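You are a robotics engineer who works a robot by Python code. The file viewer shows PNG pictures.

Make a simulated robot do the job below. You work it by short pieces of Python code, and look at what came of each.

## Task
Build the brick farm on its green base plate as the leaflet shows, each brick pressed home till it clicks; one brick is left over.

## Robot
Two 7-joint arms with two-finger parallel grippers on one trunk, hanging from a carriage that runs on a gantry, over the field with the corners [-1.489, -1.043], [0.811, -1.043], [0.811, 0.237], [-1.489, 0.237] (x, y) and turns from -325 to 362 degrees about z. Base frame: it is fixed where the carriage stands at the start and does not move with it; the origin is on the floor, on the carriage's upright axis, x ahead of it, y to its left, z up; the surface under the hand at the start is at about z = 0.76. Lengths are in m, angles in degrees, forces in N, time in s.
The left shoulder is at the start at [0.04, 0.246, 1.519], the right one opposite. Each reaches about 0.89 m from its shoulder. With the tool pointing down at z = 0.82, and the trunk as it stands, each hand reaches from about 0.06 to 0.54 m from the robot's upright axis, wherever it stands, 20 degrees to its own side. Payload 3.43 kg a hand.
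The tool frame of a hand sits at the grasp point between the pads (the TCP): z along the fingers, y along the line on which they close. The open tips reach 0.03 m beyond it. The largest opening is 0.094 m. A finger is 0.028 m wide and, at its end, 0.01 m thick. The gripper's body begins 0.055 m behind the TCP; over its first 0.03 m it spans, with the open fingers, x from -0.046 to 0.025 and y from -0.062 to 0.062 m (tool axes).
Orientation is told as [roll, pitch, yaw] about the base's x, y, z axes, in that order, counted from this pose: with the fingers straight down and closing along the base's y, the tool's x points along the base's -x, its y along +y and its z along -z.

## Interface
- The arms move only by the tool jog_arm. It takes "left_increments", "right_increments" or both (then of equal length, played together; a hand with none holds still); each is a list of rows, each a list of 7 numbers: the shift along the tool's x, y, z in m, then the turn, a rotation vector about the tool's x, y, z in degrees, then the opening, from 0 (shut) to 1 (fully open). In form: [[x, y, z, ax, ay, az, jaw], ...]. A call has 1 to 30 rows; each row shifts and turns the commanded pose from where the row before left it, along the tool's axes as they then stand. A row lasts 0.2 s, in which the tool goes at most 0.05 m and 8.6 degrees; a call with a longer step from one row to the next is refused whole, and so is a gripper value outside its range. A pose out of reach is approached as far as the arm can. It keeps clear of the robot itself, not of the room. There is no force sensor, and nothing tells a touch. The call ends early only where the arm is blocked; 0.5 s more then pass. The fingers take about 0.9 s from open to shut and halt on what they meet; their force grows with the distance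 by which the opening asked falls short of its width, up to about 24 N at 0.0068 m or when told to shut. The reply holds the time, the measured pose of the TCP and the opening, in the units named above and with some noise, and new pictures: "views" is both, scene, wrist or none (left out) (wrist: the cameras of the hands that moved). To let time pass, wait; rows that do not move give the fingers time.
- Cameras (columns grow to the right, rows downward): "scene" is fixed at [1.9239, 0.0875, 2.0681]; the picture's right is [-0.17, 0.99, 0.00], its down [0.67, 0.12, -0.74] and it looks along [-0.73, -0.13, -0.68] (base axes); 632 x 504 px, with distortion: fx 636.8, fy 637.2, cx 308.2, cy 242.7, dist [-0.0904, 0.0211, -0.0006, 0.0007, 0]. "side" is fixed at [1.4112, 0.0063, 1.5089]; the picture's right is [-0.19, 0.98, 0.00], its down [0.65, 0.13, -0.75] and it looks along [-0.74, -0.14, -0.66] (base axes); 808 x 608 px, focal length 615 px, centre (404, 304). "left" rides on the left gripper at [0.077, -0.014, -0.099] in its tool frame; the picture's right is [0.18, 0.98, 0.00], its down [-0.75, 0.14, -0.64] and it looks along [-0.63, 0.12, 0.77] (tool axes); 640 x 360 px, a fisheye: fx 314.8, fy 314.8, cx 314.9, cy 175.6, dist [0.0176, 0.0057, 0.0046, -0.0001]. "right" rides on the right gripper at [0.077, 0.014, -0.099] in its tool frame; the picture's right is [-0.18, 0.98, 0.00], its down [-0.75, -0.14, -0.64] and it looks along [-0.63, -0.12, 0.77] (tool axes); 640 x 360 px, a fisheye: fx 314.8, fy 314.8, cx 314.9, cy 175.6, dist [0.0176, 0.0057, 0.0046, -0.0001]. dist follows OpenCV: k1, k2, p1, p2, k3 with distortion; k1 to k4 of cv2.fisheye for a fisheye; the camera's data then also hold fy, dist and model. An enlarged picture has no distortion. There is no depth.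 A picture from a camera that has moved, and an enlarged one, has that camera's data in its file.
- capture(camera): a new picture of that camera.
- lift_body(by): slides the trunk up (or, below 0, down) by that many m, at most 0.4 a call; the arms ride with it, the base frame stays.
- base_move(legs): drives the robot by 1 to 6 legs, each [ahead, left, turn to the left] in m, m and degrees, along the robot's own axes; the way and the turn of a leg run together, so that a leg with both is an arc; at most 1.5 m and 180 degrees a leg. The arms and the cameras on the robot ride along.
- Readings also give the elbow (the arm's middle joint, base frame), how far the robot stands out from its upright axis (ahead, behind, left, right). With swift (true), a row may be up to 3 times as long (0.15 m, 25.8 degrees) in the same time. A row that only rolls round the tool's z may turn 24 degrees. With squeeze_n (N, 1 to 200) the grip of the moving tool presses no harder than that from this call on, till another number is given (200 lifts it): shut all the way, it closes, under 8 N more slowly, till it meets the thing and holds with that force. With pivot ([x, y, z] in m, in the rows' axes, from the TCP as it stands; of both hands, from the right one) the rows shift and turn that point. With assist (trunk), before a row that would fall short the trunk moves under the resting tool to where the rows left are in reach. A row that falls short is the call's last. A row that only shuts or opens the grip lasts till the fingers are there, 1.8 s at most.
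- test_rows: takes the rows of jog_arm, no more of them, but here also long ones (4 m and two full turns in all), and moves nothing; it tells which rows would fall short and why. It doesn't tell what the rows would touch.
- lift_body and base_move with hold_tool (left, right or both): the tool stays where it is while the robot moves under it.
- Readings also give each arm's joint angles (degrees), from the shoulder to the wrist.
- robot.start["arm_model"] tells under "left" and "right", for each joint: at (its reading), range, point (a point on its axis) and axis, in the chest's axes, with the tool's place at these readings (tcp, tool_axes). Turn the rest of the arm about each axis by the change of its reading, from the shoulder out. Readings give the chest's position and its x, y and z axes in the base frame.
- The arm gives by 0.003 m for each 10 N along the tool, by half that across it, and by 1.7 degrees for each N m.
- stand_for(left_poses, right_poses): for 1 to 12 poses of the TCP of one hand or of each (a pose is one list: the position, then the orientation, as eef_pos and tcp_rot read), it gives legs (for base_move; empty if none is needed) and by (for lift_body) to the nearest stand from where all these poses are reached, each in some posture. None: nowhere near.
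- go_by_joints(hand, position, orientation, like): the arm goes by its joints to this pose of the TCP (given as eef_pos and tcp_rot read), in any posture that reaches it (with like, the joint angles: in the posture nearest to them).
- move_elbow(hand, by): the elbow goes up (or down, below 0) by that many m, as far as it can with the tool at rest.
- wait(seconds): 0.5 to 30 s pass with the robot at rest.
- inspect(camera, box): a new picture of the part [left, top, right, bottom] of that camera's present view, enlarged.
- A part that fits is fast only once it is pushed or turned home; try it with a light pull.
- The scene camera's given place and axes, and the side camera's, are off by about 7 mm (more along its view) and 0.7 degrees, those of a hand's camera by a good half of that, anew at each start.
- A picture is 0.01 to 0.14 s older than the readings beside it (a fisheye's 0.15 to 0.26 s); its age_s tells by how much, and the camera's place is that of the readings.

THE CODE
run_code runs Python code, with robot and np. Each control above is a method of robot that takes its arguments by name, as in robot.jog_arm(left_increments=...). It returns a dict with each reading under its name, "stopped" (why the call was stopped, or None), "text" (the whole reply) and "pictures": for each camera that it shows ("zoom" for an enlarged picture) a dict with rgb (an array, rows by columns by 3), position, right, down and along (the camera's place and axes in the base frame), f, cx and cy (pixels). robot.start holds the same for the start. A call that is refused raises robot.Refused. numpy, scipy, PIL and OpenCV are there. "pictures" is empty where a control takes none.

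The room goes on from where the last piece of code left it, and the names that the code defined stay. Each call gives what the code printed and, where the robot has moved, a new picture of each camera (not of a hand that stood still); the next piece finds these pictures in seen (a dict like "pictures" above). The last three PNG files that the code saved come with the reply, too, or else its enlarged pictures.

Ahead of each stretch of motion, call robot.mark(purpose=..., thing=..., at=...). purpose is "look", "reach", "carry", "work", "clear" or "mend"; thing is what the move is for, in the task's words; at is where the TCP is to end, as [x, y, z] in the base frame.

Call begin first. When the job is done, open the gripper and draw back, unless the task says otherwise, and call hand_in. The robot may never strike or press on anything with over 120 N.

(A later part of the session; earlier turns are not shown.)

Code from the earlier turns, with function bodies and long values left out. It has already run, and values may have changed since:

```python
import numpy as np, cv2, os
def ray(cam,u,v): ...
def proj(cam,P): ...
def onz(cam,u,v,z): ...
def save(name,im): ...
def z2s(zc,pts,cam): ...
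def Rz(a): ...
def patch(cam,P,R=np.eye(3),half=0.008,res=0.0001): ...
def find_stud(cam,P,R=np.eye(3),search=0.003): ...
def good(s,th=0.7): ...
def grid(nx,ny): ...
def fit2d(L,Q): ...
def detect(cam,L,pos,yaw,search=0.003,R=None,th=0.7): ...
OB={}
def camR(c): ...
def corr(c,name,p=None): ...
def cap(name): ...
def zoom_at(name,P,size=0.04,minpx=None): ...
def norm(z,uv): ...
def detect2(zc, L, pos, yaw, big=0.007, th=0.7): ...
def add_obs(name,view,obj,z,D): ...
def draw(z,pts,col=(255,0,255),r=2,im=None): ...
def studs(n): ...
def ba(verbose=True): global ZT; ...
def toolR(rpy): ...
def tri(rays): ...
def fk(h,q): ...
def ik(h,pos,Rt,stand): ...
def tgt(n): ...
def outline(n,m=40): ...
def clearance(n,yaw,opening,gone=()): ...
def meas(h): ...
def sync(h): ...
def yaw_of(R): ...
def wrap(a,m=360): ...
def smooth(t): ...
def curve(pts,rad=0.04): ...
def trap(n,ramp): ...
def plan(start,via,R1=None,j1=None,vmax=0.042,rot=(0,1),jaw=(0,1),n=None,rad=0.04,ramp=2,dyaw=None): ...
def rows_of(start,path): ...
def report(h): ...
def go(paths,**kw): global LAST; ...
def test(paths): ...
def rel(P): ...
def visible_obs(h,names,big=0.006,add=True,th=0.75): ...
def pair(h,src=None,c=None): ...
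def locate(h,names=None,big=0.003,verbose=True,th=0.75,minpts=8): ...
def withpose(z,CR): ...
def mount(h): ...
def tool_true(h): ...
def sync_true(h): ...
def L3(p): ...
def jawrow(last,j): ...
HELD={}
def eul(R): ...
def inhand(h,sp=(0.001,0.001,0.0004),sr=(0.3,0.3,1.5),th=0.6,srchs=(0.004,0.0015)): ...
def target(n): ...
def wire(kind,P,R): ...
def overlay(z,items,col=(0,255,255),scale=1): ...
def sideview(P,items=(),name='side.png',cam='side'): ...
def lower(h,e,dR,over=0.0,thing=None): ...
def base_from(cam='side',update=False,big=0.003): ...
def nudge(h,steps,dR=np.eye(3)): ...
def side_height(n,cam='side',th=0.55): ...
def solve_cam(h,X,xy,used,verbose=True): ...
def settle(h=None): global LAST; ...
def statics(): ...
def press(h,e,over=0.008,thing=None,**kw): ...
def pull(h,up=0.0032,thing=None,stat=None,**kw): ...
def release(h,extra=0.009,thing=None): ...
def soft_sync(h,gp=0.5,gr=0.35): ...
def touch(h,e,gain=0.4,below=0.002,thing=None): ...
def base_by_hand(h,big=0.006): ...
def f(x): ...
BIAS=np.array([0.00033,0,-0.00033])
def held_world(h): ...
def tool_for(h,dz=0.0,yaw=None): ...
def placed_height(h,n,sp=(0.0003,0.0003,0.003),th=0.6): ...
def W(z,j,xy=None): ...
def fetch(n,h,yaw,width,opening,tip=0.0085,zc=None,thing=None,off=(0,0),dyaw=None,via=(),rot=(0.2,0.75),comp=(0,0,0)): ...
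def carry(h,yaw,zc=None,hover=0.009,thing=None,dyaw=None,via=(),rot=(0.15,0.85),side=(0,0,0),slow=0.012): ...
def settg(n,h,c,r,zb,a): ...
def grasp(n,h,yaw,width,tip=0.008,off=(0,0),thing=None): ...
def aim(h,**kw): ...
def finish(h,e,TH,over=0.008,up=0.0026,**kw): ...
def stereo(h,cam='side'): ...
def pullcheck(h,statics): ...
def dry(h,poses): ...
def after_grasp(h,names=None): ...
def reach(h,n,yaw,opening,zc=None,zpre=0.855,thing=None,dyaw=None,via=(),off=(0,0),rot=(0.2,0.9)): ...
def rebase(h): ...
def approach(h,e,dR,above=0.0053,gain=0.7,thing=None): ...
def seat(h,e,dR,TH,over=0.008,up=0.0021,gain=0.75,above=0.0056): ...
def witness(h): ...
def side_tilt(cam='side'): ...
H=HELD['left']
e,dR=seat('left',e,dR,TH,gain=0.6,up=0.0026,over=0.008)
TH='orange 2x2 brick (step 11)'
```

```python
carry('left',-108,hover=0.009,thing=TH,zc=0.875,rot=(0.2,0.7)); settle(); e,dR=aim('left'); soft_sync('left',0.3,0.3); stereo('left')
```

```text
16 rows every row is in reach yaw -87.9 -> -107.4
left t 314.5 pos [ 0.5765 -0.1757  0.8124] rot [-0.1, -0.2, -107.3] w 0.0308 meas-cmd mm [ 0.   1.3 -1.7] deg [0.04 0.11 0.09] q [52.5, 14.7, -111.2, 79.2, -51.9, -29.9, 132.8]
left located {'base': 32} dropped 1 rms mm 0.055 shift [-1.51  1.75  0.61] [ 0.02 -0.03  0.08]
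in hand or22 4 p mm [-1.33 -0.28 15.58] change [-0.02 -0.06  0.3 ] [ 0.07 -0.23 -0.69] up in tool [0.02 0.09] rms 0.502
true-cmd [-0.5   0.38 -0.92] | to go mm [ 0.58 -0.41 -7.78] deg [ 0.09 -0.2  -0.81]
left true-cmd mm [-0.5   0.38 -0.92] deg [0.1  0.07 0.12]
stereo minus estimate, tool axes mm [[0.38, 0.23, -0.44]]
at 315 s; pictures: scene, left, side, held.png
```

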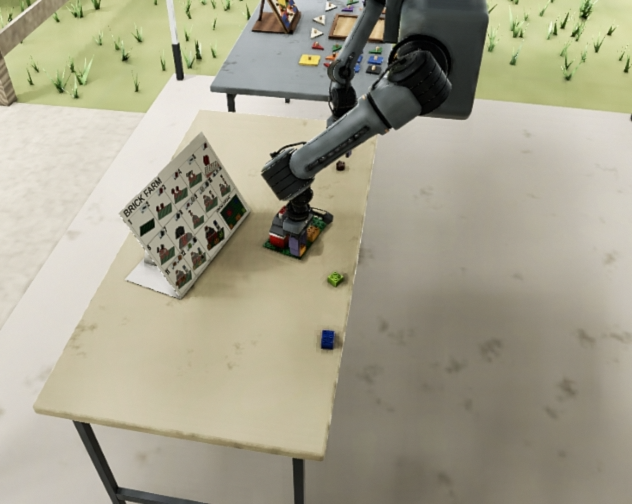

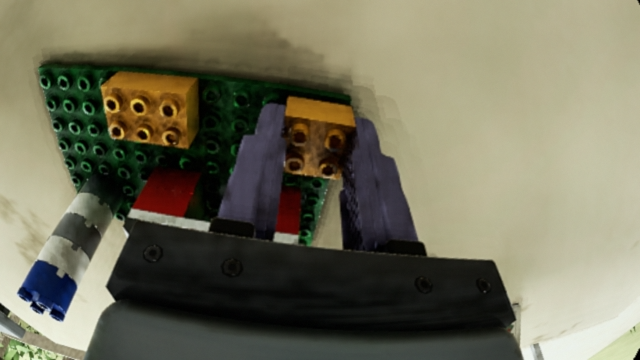

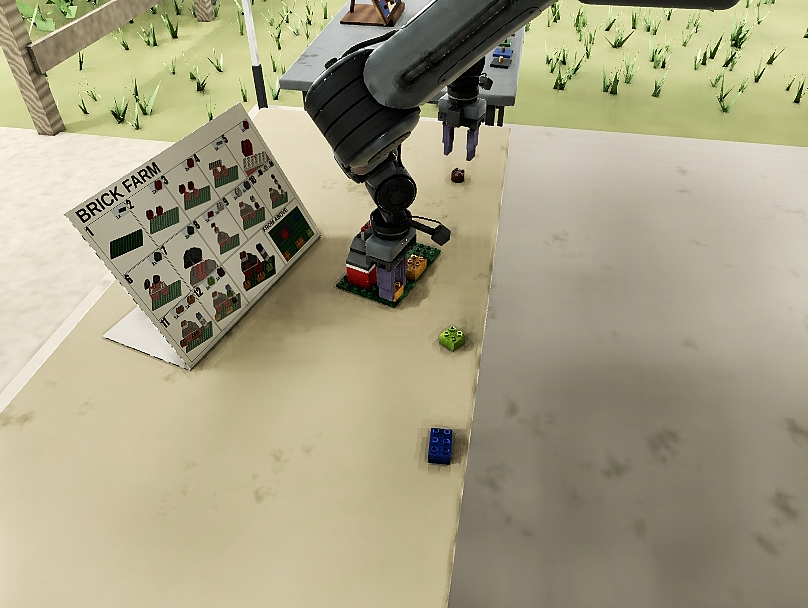

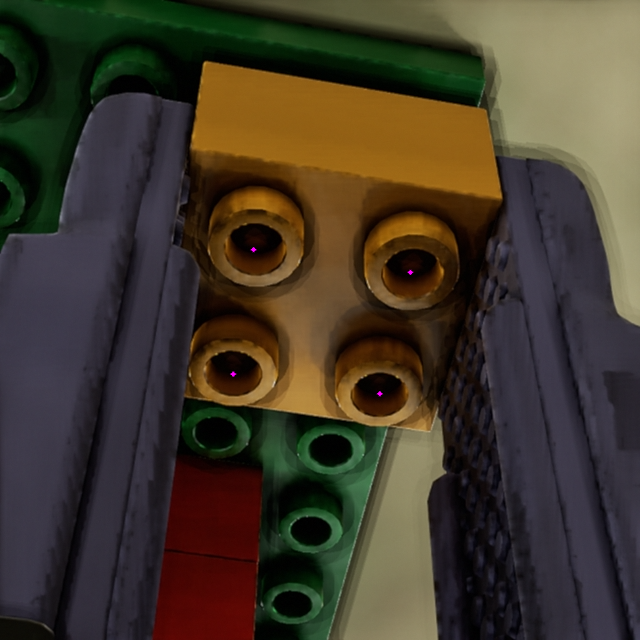

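```python
KW=dict(sp=(0.00012,0.0002,0.003),sr=(0.1,0.1,0.1))
e,dR=aim('left'); e,dR=seat('left',e,dR,TH,gain=0.6,up=0.0024,over=0.0065); side_tilt()
```

```text
left located {'base': 32} dropped 1 rms mm 0.056 shift [-1.5   1.78  0.6 ] [ 0.01 -0.02  0.08]
in hand or22 3 p mm [-1.33 -0.19 15.39] change [-0.01  0.04  0.11] [-0.    0.    0.01] up in tool [-0.21  0.01] rms 0.031
true-cmd [-0.34  0.28 -0.64] | to go mm [ 0.48 -0.4  -7.97] deg [-0.1  -0.07 -0.11]
left t 315.6 pos [ 0.5767 -0.1768  0.8108] rot [-0.2, -0.2, -107.2] w 0.0308 meas-cmd mm [ 0.1  0.3 -0.6] deg [0.04 0.18 0.15] q [52.4, 14.6, -111.2, 78.7, -51.6, -29.7, 132.5]
left located {'base': 32} dropped 1 rms mm 0.051 shift [-3.27  0.85 -0.32] [0.07 0.02 0.07]
in hand or22 4 p mm [-1.33 -0.24 15.51] change [-0.02 -0.02  0.23] [ 0.02 -0.02 -0.04] up in tool [-0.18  0.03] rms 0.545
true-cmd [-0.33 -0.33  0.03] | to go mm [ 0.24  0.45 -6.15] deg [-0.07 -0.11 -0.16]
commanded [ 0.29 -0.24 -2.37] got [ 0.23 -0.84 -1.83]
left t 317.0 pos [ 0.5756 -0.1766  0.8081] rot [-0.1, -0.2, -107.2] w 0.0308 meas-cmd mm [-1.1  0.3  0.3] deg [0.01 0.09 0.15] q [52.1, 14.4, -111.3, 78.1, -51.2, -29.7, 132.1]
left located {'base': 31} dropped 1 rms mm 0.049 shift [-1.87  2.67  0.53] [-0.01  0.    0.14]
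in hand or22 3 p mm [-1.33 -0.18 15.4 ] change [-0.01  0.05  0.13] [-0.    0.    0.01] up in tool [-0.21  0.01] rms 0.032
true-cmd [-0.11 -0.25  0.83] | to go mm [-0.17  0.16 -3.4 ] deg [-0.08 -0.07 -0.13]
commanded [ 0.12  0.22 -3.65] got [ 0.41  0.29 -2.74]
left t 318.4 pos [ 0.5751 -0.1774  0.8062] rot [-0.2, -0.1, -107.5] w 0.0309 meas-cmd mm [-1.6 -0.5  8.3] deg [ 0.13  0.15 -0.15] q [51.7, 14.2, -111.3, 77.3, -50.7, -29.4, 131.3]
left located {'base': 32} dropped 2 rms mm 0.053 shift [-0.57  1.48 -0.54] [ 0.02  0.01 -0.01]
in hand or22 4 p mm [-1.35 -0.23 15.34] change [-0.03 -0.01  0.06] [ 0.01 -0.01 -0.02] up in tool [-0.19  0.02] rms 0.117
true-cmd [-0.09 -0.34  7.24] | to go mm [-0.11  0.22  0.03] deg [-0.17 -0.15 -0.04]
left t 319.9 pos [ 0.5767 -0.177   0.8054] rot [0.0, -0.1, -107.2] w 0.0308 meas-cmd mm [-0.  -0.1 -1.4] deg [ 0.07 -0.04  0.15] q [51.7, 14.3, -111.1, 77.5, -51.1, -29.7, 131.5]
left located {'base': 32} dropped 2 rms mm 0.057 shift [-0.45  1.23 -0.6 ] [ 0.01  0.27 -0.03]
in hand or22 4 p mm [-1.35 -0.21 15.28] change [-0.04  0.01  0.  ] [ 0.    0.   -0.01] up in tool [-0.21  0.02] rms 0.059
true-cmd [-0.11 -0.32 -1.59] | to go mm [-0.12  0.22 -0.11] deg [-0.16 -0.1  -0.02]
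left located {} dropped 0 rms mm None shift [0. 0. 0.] [0. 0. 0.]
tool true-cmd [ 0.85 -1.57 -1.03] plate under tool moved [ 0.96 -1.25  0.56] corners up [ 0.46  0.6  -0.19 -0.33]
gap change under pull mm 0.13
side: 13 studs; shift [-0.38 -0.02] corners up (barn back, barn front, tree, silo) [ 0.19  0.26  0.04 -0.03]
at 320 s; pictures: scene, left, side, held.png
```

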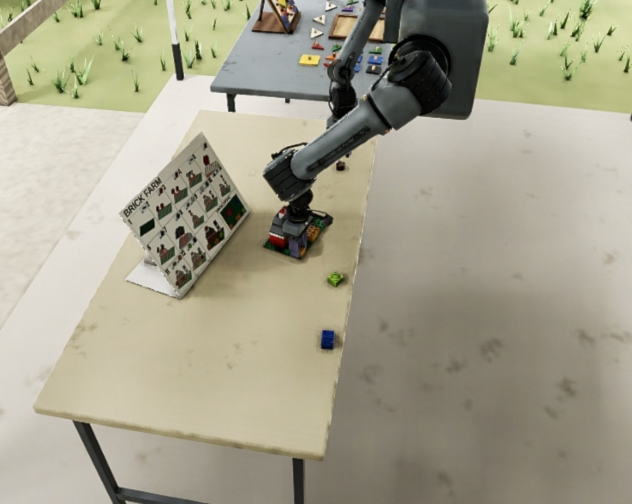

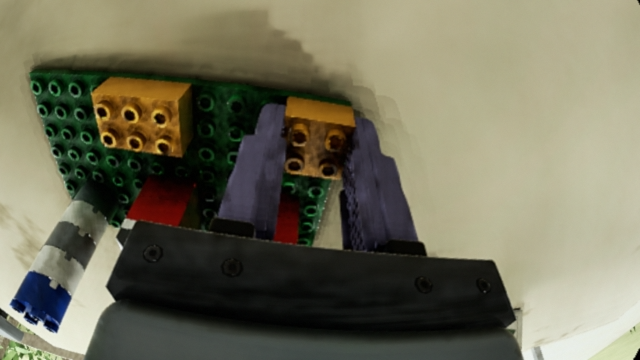

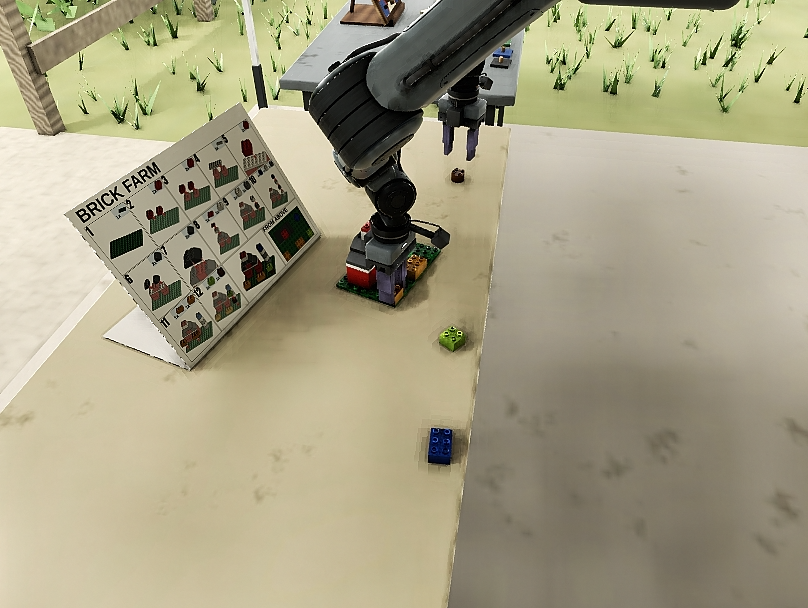

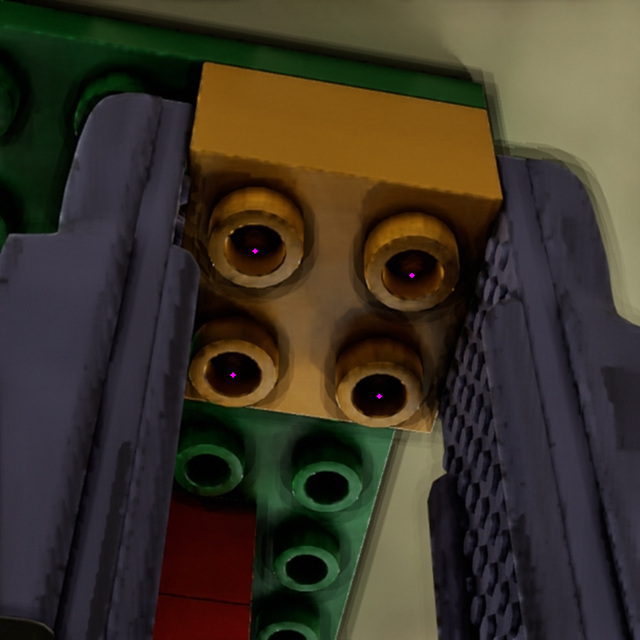

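```python
nudge('left',[[0,0,1.3]]); settle(); e,dR=aim('left'); pullcheck('left',statics()); side_tilt()
```

```text
left t 321.1 pos [ 0.5758 -0.1774  0.8064] rot [0.3, -0.1, -107.3] w 0.0308 meas-cmd mm [-0.9 -0.5 -1.7] deg [-0.01 -0.32  0.06] q [52.6, 14.0, -112.2, 78.0, -51.2, -29.2, 132.8]
left located {'base': 31} dropped 1 rms mm 0.05 shift [ 0.79  2.16 -2.51] [-0.02  0.66 -0.15]
in hand or22 4 p mm [-1.29 -0.18 15.3 ] change [0.02 0.05 0.02] [ 0.02 -0.02 -0.02] up in tool [-0.19  0.04] rms 0.532
true-cmd [ 0.14 -0.32 -2.89] | to go mm [-0.31  0.17 -0.09] deg [-0.13 -0.56 -0.01]
left located {} dropped 0 rms mm None shift [0. 0. 0.] [0. 0. 0.]
tool true-cmd [ 0.72 -2.46 -0.54] plate under tool moved [ 0.58 -2.15  2.35] corners up [2.03 2.46 0.53 0.1 ]
side: 13 studs; shift [-1.41 -1.01] corners up (barn back, barn front, tree, silo) [ 0.61  0.98 -0.4  -0.77]
at 322 s; pictures: scene, side, held.png
```

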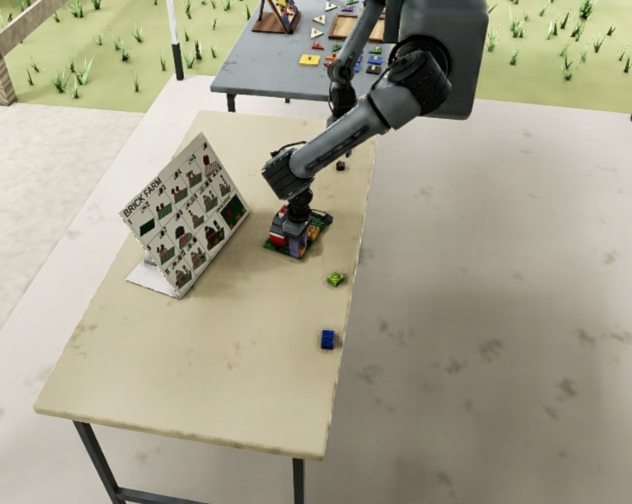

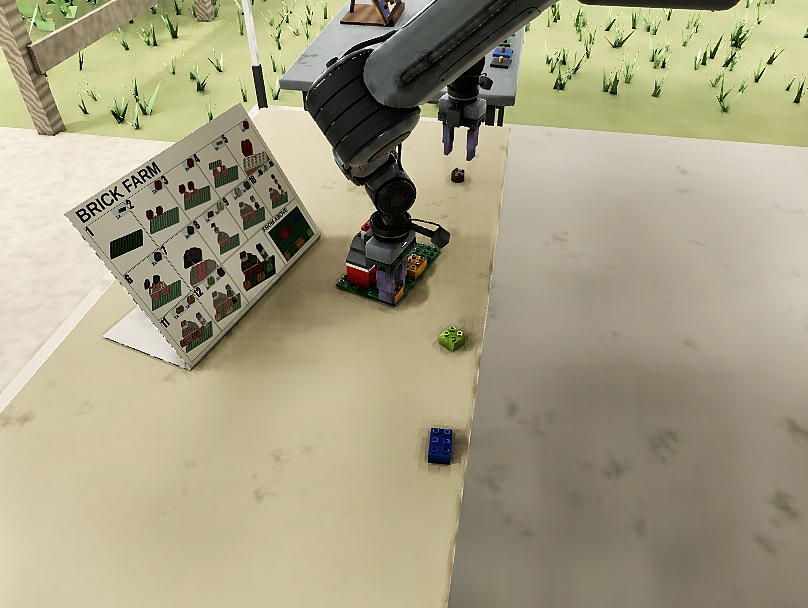

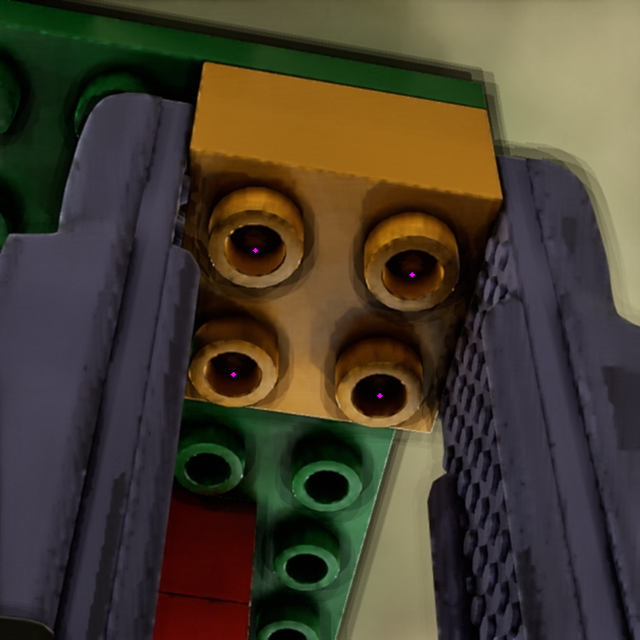

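```python
import inspect as _i
release('left',thing=TH); settle()
print(reach('left','lime',OB['lime']['yaw']-180,0.046,zc=0.875,thing='lime 2x2 brick (step 12)'))
settle()
base_from(update=True,big=0.005)
print(side_height('or22'))
print(OB['base'] if 'base' in OB else OB.keys())
```

```text
left t 322.6 pos [ 0.5758 -0.1757  0.8038] rot [-0.1, 0.0, -107.2] w 0.0406 meas-cmd mm [-0.9  1.2 -0.8] deg [0.2  0.03 0.15] q [52.3, 14.0, -112.3, 77.5, -50.4, -29.0, 132.1]
9 rows every row is in reach yaw -107.4 -> -123.0
left t 325.5 pos [ 0.6642 -0.0535  0.8534] rot [0.3, -0.2, -123.0] w 0.0458 meas-cmd mm [-1.   0.  -1.6] deg [-0.33 -0.14  0.04] q [54.6, 32.2, -121.9, 109.2, -47.0, -43.9, 124.2]
None
base by side 29 moved mm [-0.15 -0.1 ] deg 0.16 scale 1.0005 rms 0.09
or22 side (stud, high by, aside) mm [(0.0, -0.17, 0.08), (1.0, -0.06, 0.01), (2.0, -0.12, 0.0), (3.0, -0.06, 0.06)]
[(0, np.float64(-0.17), np.float64(0.08)), (1, np.float64(-0.06), np.float64(0.01)), (2, np.float64(-0.12), np.float64(0.0)), (3, np.float64(-0.06), np.float64(0.06))]
{'kind': 'base', 'pos': array([ 0.48507526, -0.19980156,  0.77091936]), 'yaw': np.float64(-17.29732485890575)}
at 326 s; pictures: scene, left, side, 1430_zoom.png, 1432_zoom.png
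```

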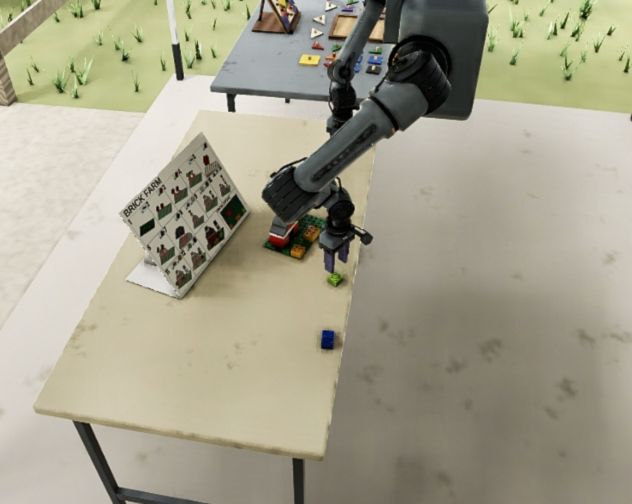

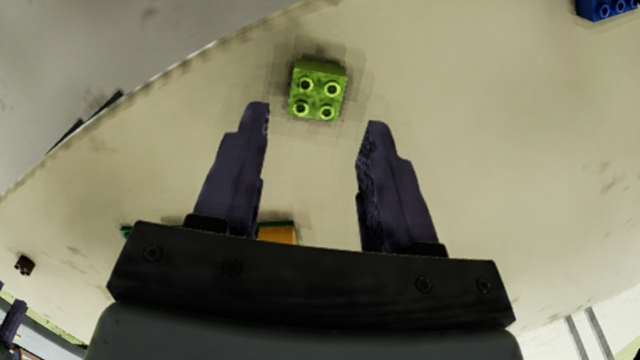

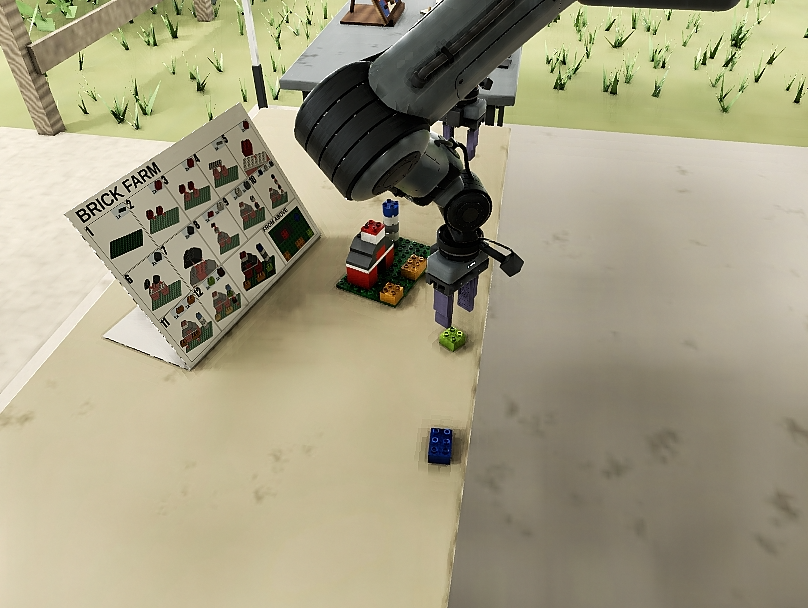

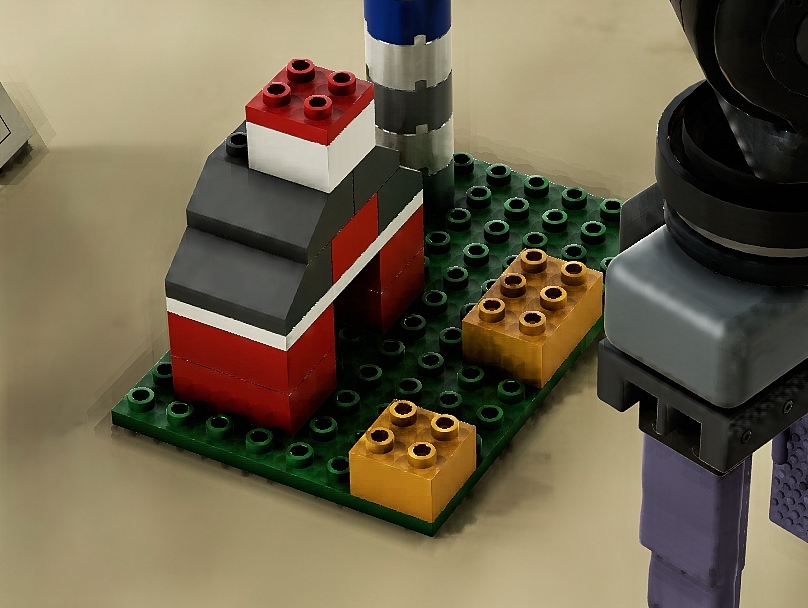

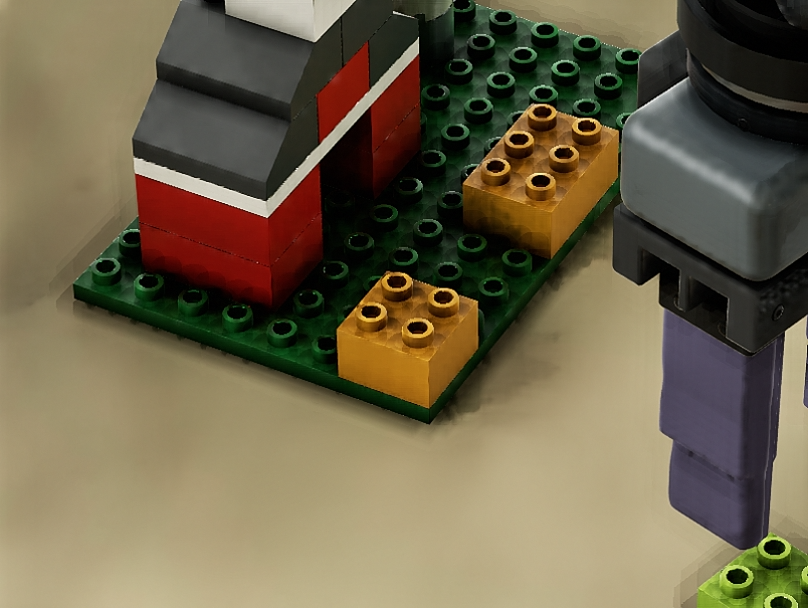

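View /workdir/runs/start0/leaf.png

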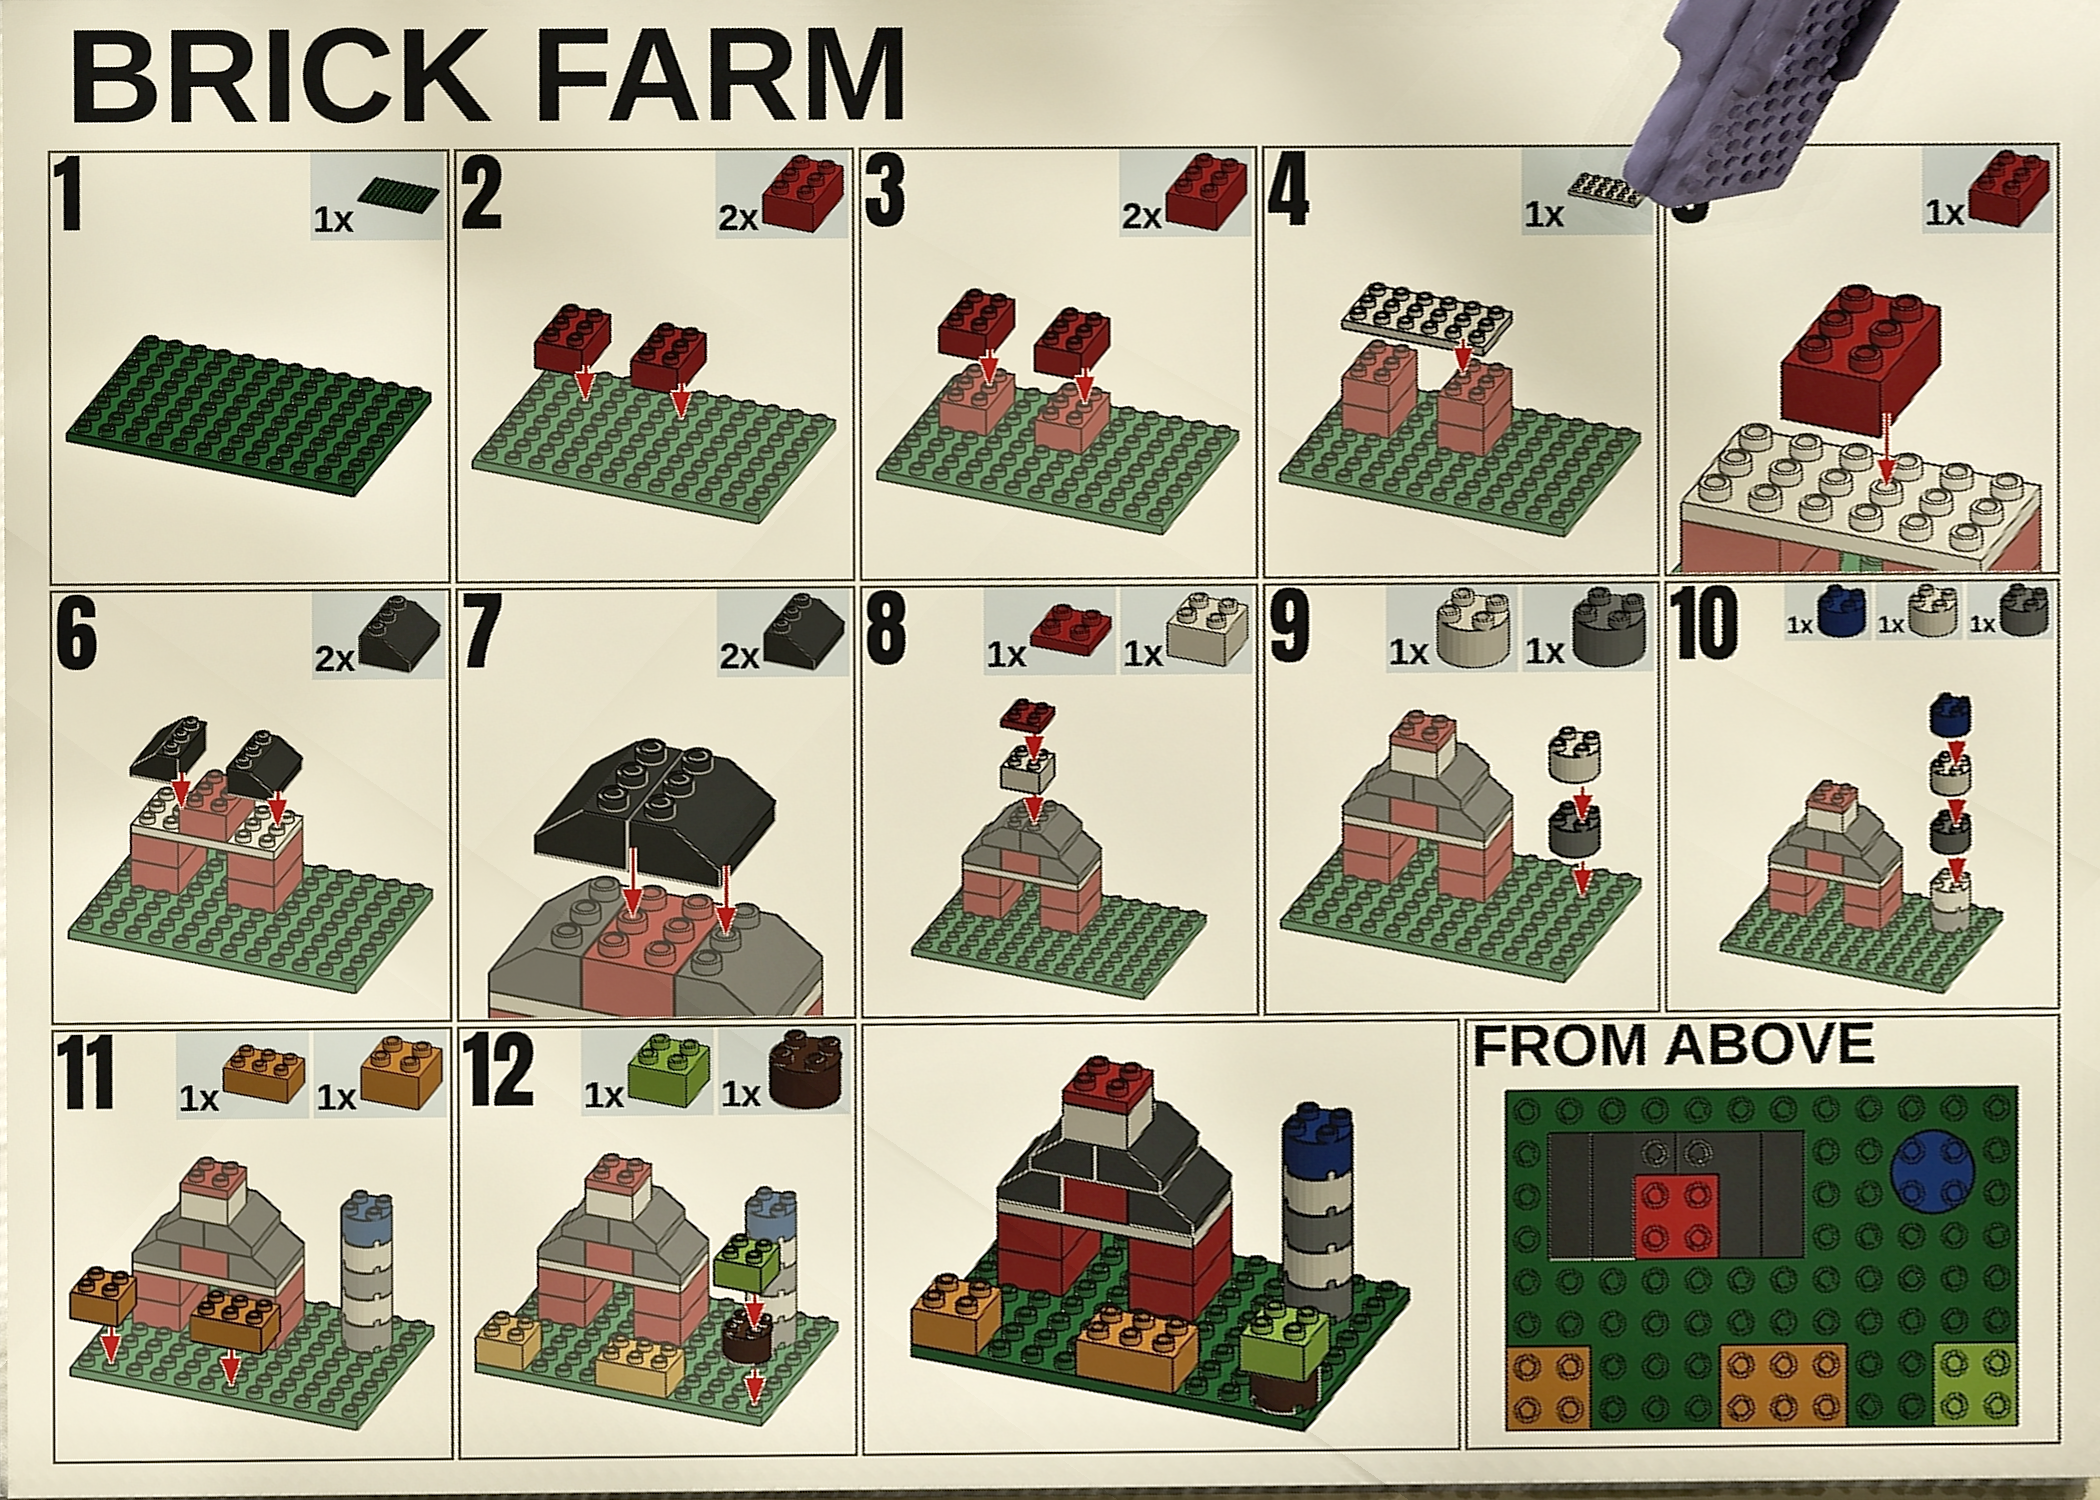

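```python
KW=dict(sp=(0.00012,0.001,0.003))
TH='brown round brick, tree trunk (step 12)'
print(locate('right',statics(),big=0.004))
print(OB['brownR'], target('brownR') if True else '')
print(HELD['right'])
print(BIAS)
```

```text
right located {'brownR': 4} dropped 0 rms mm 0.016 shift [ 0.48 -0.21 -0.82] [ 0.01  0.   -0.03]
(array([ 0.05764536, -0.07837313,  0.9474367 ]), array([[ 4.82257023e-01,  6.66799723e-01,  5.68160447e-01],
       [ 8.76029771e-01, -3.67028503e-01, -3.12828896e-01],
       [-6.31425769e-05,  6.48589398e-01, -7.61138482e-01]]))
{'kind': 'rnd', 'pos': array([ 0.11992473, -0.11166488,  0.78371936]), 'yaw': np.float64(71.85802672650588)} (array([ 0.42296514, -0.13018595,  0.79011936]), array([[ 0.95477468,  0.2973303 ,  0.        ],
       [-0.2973303 ,  0.95477468,  0.        ],
       [ 0.        ,  0.        ,  1.        ]]))
None
[ 0.00033  0.      -0.00033]
at 326 s; pictures: 1435_zoom.png
```

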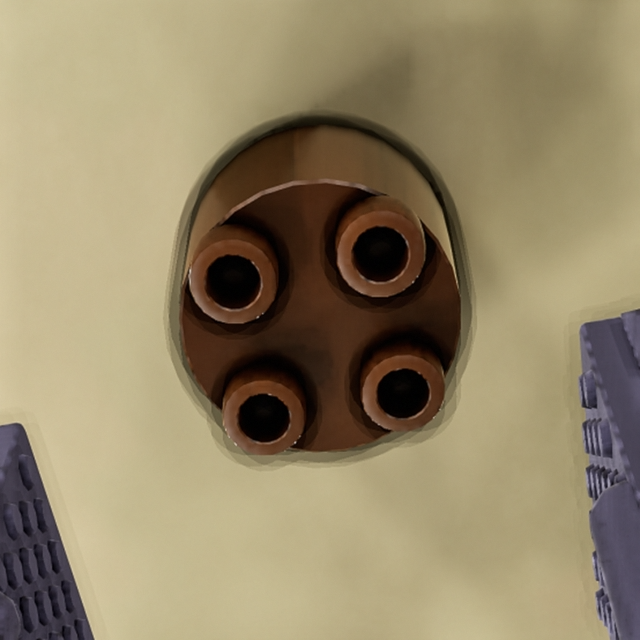

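```python
soft_sync('right',0.3,0.3)
grasp('brownR','right',OB['brownR']['yaw']-90,0.032,tip=0.009,thing=TH)
print(after_grasp('right'))
print(HELD['right'])
```

```text
right true-cmd mm [-0.5   0.46 -1.62] deg [-0.01 -0.22 -0.09]
right t 328.1 pos [ 0.1186 -0.1118  0.7983] rot [0.1, -0.1, -18.2] w 0.0304 meas-cmd mm [-1.3 -0.1 -0.7] deg [ 0.06 -0.13 -0.06] q [45.2, 61.2, -112.5, 91.9, -26.9, -21.4, 41.6]
right located {} dropped 0 rms mm None shift [0. 0. 0.] [0. 0. 0.]
true-cmd [-1.01  0.77  0.82] [ 0.07 -0.05 -0.13]
in hand brownR 4 p mm [-1.26 -0.16 16.08] change [-0.07  0.27 -0.04] [ 0.01 -0.06  0.01] up in tool [0.04 0.09] rms 0.068
None
{'n': 'brownR', 'p': array([-0.00126152, -0.00016291,  0.01607711]), 'R': array([[ 2.09941674e-03,  9.99997599e-01,  6.27647572e-04],
       [ 9.99996492e-01, -2.10042742e-03,  1.61396521e-03],
       [ 1.61527966e-03,  6.24256984e-04, -9.99998501e-01]]), 'width': 0.032, 'z': {'position': array([ 0.0685996 ,  0.01195696, -0.09429999]), 'right': array([-0.18399061,  0.98292635,  0.0018014 ]), 'down': array([-0.75051935, -0.13930322, -0.64599947]), 'along': array([-0.63471896, -0.12020982,  0.76333573]), 'f': 1224.3, 'cx': 310.6, 'cy': 496.0, 'age_s': 0.192, 'rgb': array([[[212, 199, 161],
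        [211, 199, 160],
        [209, 198, 159],
        ...,
        [172, 160, 116],
        [171, 158, 116],
        [173, 159, 118]],

       [[210, 198, 160],
        [210, 198, 160],
        [208, 197, 158],
        ...,
        [173, 160, 118],
        [172, 159, 117],
        [173, 159, 119]],

       [[209, 197, 158],
        [209, 198, 160],
        [209, 198, 159],
        ...,
        [173, 159, 117],
        [173, 160, 119],
        [173, 159, 119]],

       ...,

       [[ 15,  12,  15],
        [ 16,  13,  18],
        [ 20,  16,  23],
        ...,
        [ 33,  33,  25],
        [ 34,  33,  25],
        [ 33,  31,  24]],

       [[ 16,  13,  16],
        [ 17,  14,  18],
        [ 21,  17,  24],
        ...,
        [ 33,  32,  24],
        [ 32,  30,  22],
        [ 32,  30,  23]],

       [[ 16,  14,  17],
        [ 19,  16,  20],
        [ 23,  20,  26],
        ...,
        [ 32,  31,  23],
        [ 32,  31,  23],
        [ 33,  30,  23]]], shape=(640, 640, 3), dtype=uint8)}, 'p0': array([-0.00126152, -0.00016291,  0.01607711]), 'R0': array([[ 2.09941674e-03,  9.99997599e-01,  6.27647572e-04],
       [ 9.99996492e-01, -2.10042742e-03,  1.61396521e-03],
       [ 1.61527966e-03,  6.24256984e-04, -9.99998501e-01]])}
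at 329 s; pictures: scene, right, side, held.png
```

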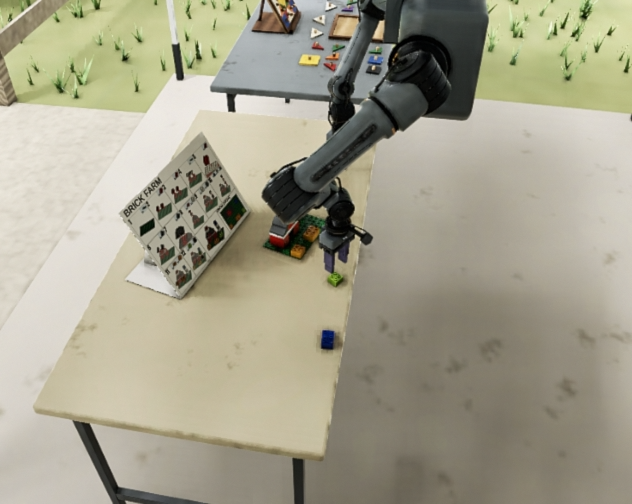

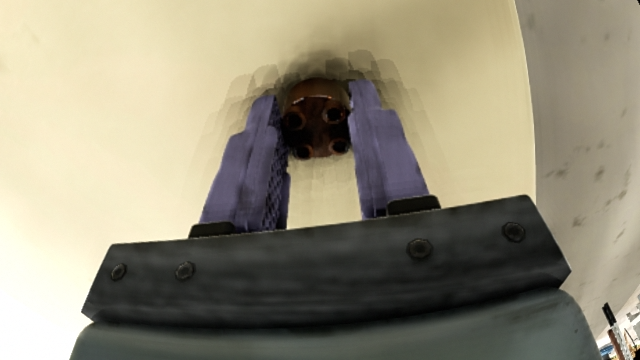

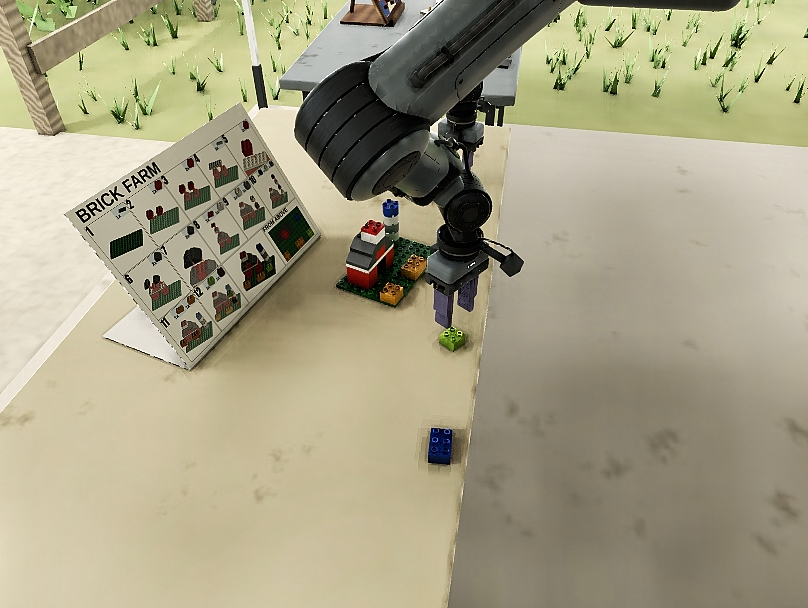

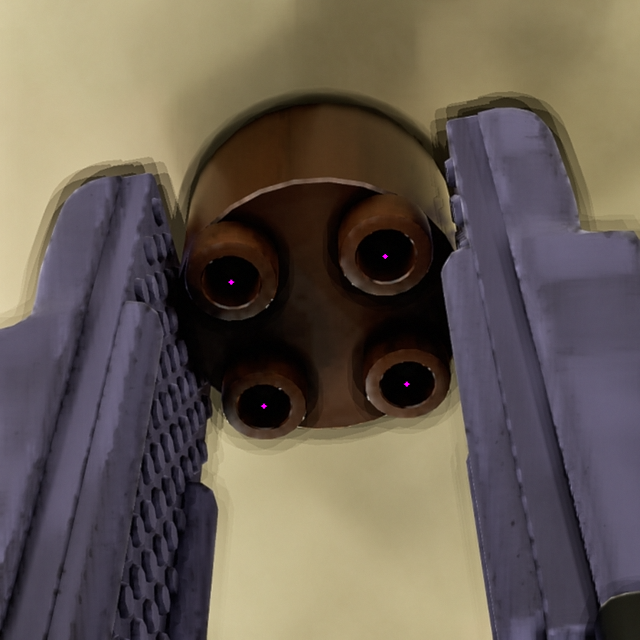

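```python
carry('right',-18,zc=0.845,hover=0.009,thing=TH)
settle()
e,dR=aim('right')
rebase('right')
e,dR=aim('right')
soft_sync('right',0.3,0.3)
st=stereo('right'); print(st)
```

```text
13 rows every row is in reach yaw -18.1 -> -17.4
right t 331.5 pos [ 0.4227 -0.1305  0.8126] rot [0.1, -0.1, -17.2] w 0.0304 meas-cmd mm [ 0.6 -0.7 -2.3] deg [-0.03 -0.13  0.22] q [45.7, 23.4, -105.6, 88.7, -52.3, -39.0, 75.7]
right located {'base': 12} dropped 0 rms mm 0.034 shift [-0.22 -0.14 -0.3 ] [ 0.03  0.11 -0.04]
in hand brownR 4 p mm [-1.25 -0.1  16.08] change [0.01 0.06 0.  ] [-0.02 -0.17 -0.12] up in tool [0.21 0.07] rms 0.056
true-cmd [ 0.7  -0.59 -0.91] | to go mm [-0.74  0.56 -8.09] deg [ 0.15  0.26 -0.3 ]
right located {'base': 12} dropped 0 rms mm 0.034 shift [-0.22 -0.14 -0.32] [ 0.02  0.11 -0.04]
in hand brownR 4 p mm [-1.22 -0.08 15.97] change [ 0.04  0.02 -0.11] [-0.02 -0.15  0.  ] up in tool [0.36 0.05] rms 0.046
true-cmd [ 0.71 -0.59 -0.92] | to go mm [-0.71  0.53 -8.19] deg [ 0.18  0.41 -0.3 ]
right true-cmd mm [ 0.71 -0.59 -0.92] deg [-0.12 -0.09  0.18]
stereo minus estimate, tool axes mm [[0.46, 0.1, -0.77], [0.57, 0.09, -0.88], [0.47, 0.02, -0.77]]
[array([ 4.55545354e-04,  9.50033545e-05, -7.69515412e-04]), array([ 5.66524558e-04,  8.56861575e-05, -8.83403369e-04]), array([ 4.74697024e-04,  1.93471732e-05, -7.71596253e-04])]
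at 332 s; pictures: scene, right, side, held.png
```

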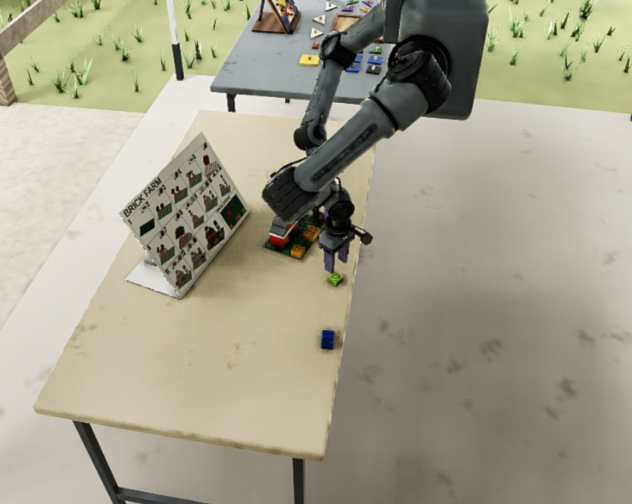

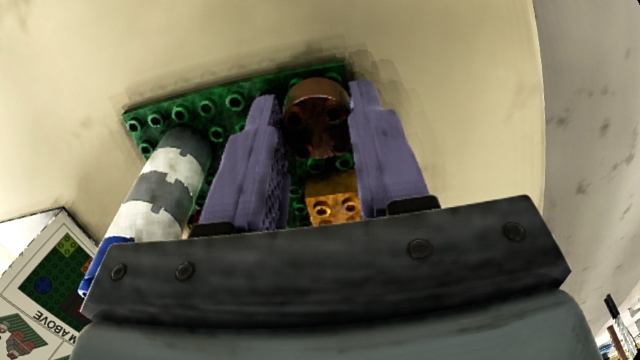

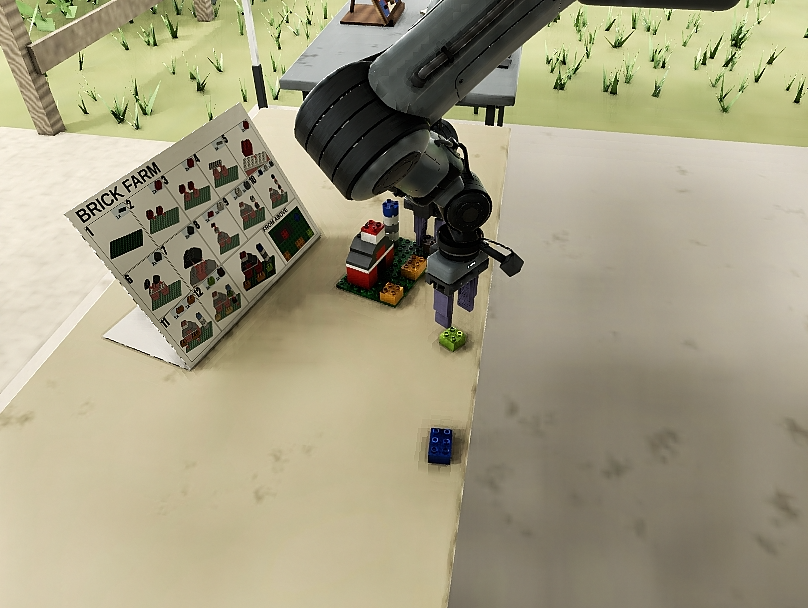

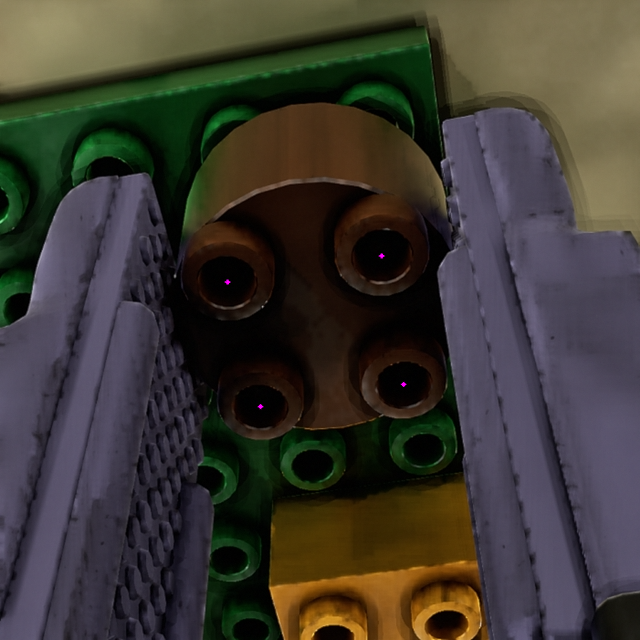

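```python
H=HELD['right']; H['p']=H['p']+np.mean(st,0)-BIAS; rebase('right')
e,dR=aim('right')
seat('right',e,dR,TH,gain=0.6,up=0.003,over=0.0065)
```

```text
right located {'base': 12} dropped 0 rms mm 0.034 shift [-0.21 -0.15 -0.3 ] [ 0.03  0.11 -0.04]
in hand brownR 4 p mm [-1.05 -0.07 15.73] change [-0.   -0.06  0.24] [-0.02 -0.09  0.  ] up in tool [0.44 0.04] rms 0.036
true-cmd [ 0.5  -0.42 -0.64] | to go mm [-0.56  0.47 -8.43] deg [ 0.19  0.5  -0.3 ]
right t 332.6 pos [ 0.4237 -0.1295  0.8104] rot [0.0, -0.1, -17.2] w 0.0304 meas-cmd mm [ 1.7  0.2 -1.4] deg [-0.09 -0.07  0.16] q [45.5, 23.4, -105.7, 88.4, -51.7, -39.0, 75.3]
right located {'base': 12} dropped 0 rms mm 0.033 shift [ 1.37 -0.73  0.78] [-0.02  0.09  0.07]
in hand brownR 4 p mm [-1.06 -0.06 15.74] change [-0.01 -0.05  0.24] [-0.02 -0.08  0.  ] up in tool [0.44 0.03] rms 0.038
true-cmd [ 0.44 -0.11 -0.33] | to go mm [-0.18 -0.14 -5.9 ] deg [ 0.14  0.51 -0.31]
commanded [-0.34  0.28 -2.83] got [-0.38  0.61 -2.53]
right t 334.4 pos [ 0.4223 -0.1311  0.8027] rot [0.0, -0.2, -17.2] w 0.0305 meas-cmd mm [ 0.3 -1.4  3.3] deg [-0.12 -0.17  0.16] q [44.9, 23.0, -105.9, 87.0, -50.6, -38.7, 74.1]
right located {'base': 12} dropped 0 rms mm 0.034 shift [ 1.05  0.34 -0.07] [0.06 0.09 0.08]
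in hand brownR 4 p mm [-1.05 -0.1  15.33] change [-0.01 -0.08 -0.16] [-0.06 -0.08  0.03] up in tool [ 0.43 -0.01] rms 0.047
true-cmd [ 0.44 -0.27  5.55] | to go mm [-0.17  0.07  0.21] deg [ 0.13  0.52 -0.31]
right t 335.7 pos [ 0.422  -0.1296  0.806 ] rot [0.2, 0.0, -17.2] w 0.0307 meas-cmd mm [-0.   0.1 -2.9] deg [ 0.13 -0.04  0.16] q [45.0, 23.4, -105.6, 87.8, -51.4, -39.0, 74.6]
right located {'base': 12} dropped 0 rms mm 0.052 shift [ 1.9  -0.1  -2.74] [-0.32 -0.19 -0.04]
in hand brownR 4 p mm [-1.05 -0.07 15.31] change [-0.   -0.05 -0.18] [-0.02 -0.07  0.06] up in tool [0.42 0.04] rms 0.039
true-cmd [ 0.23  0.03 -3.49] | to go mm [-0.   -0.19 -0.28] deg [ 0.46  0.67 -0.19]
right located {} dropped 0 rms mm None shift [0. 0. 0.] [0. 0. 0.]
tool true-cmd [-1.97  0.71 -1.14] plate under tool moved [-2.19  0.68  2.35] corners up [1.07 1.56 2.42 1.93]
gap change under pull mm 0.49
at 336 s; pictures: scene, right, side, held.png
```

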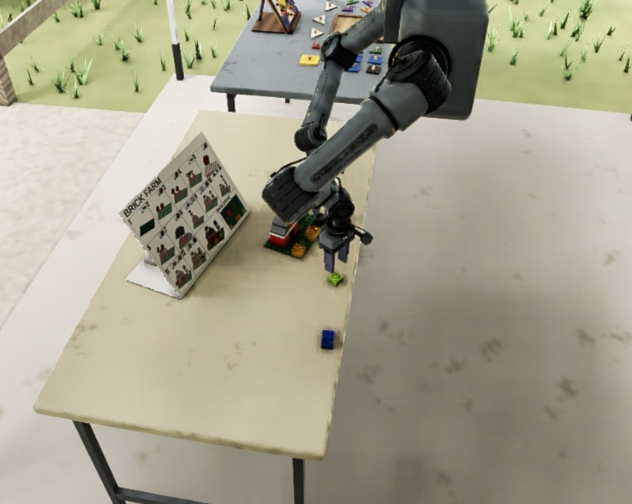

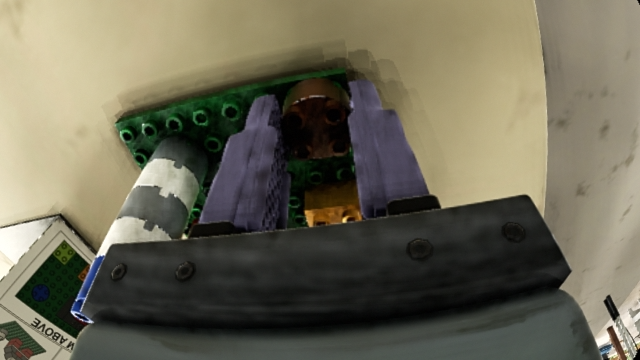

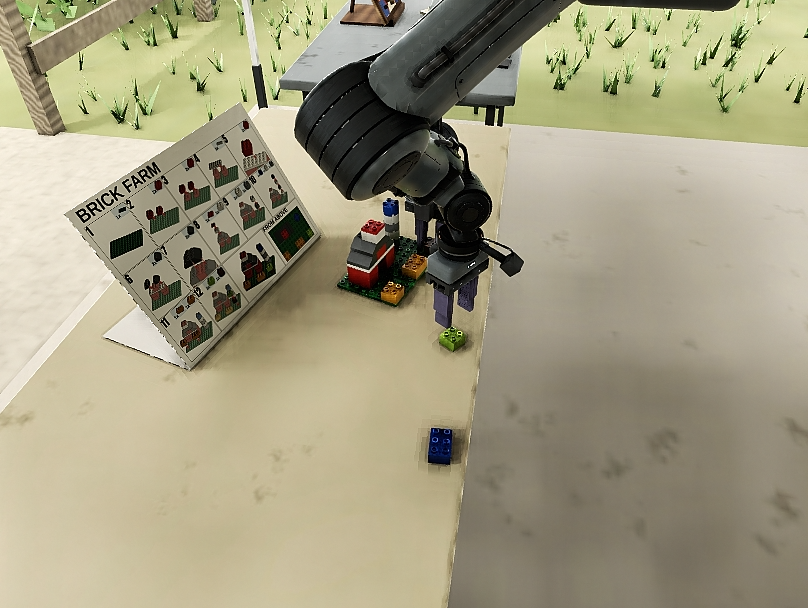

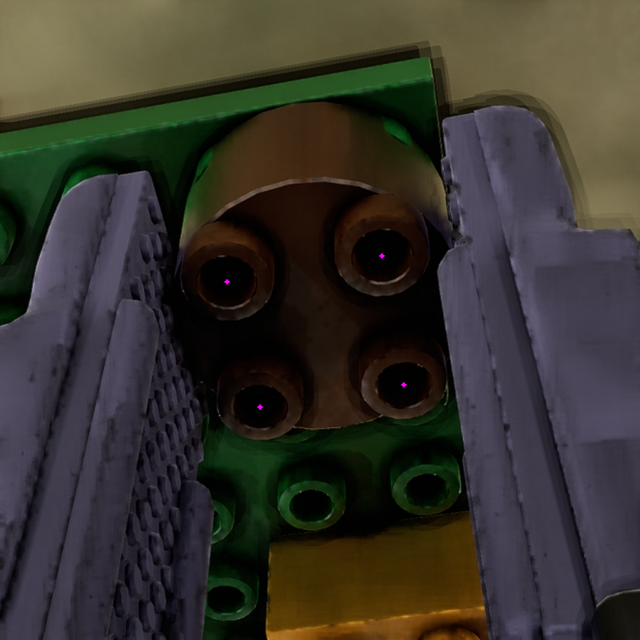

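```python
print(side_tilt())
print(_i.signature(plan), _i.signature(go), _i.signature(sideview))
```

```text
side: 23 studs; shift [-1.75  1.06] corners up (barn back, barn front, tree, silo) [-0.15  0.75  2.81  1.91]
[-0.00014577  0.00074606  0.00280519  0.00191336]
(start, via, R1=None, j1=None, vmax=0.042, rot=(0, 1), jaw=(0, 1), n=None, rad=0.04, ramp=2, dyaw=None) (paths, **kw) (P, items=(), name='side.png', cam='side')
at 336 s; pictures: 1482_zoom.png
```

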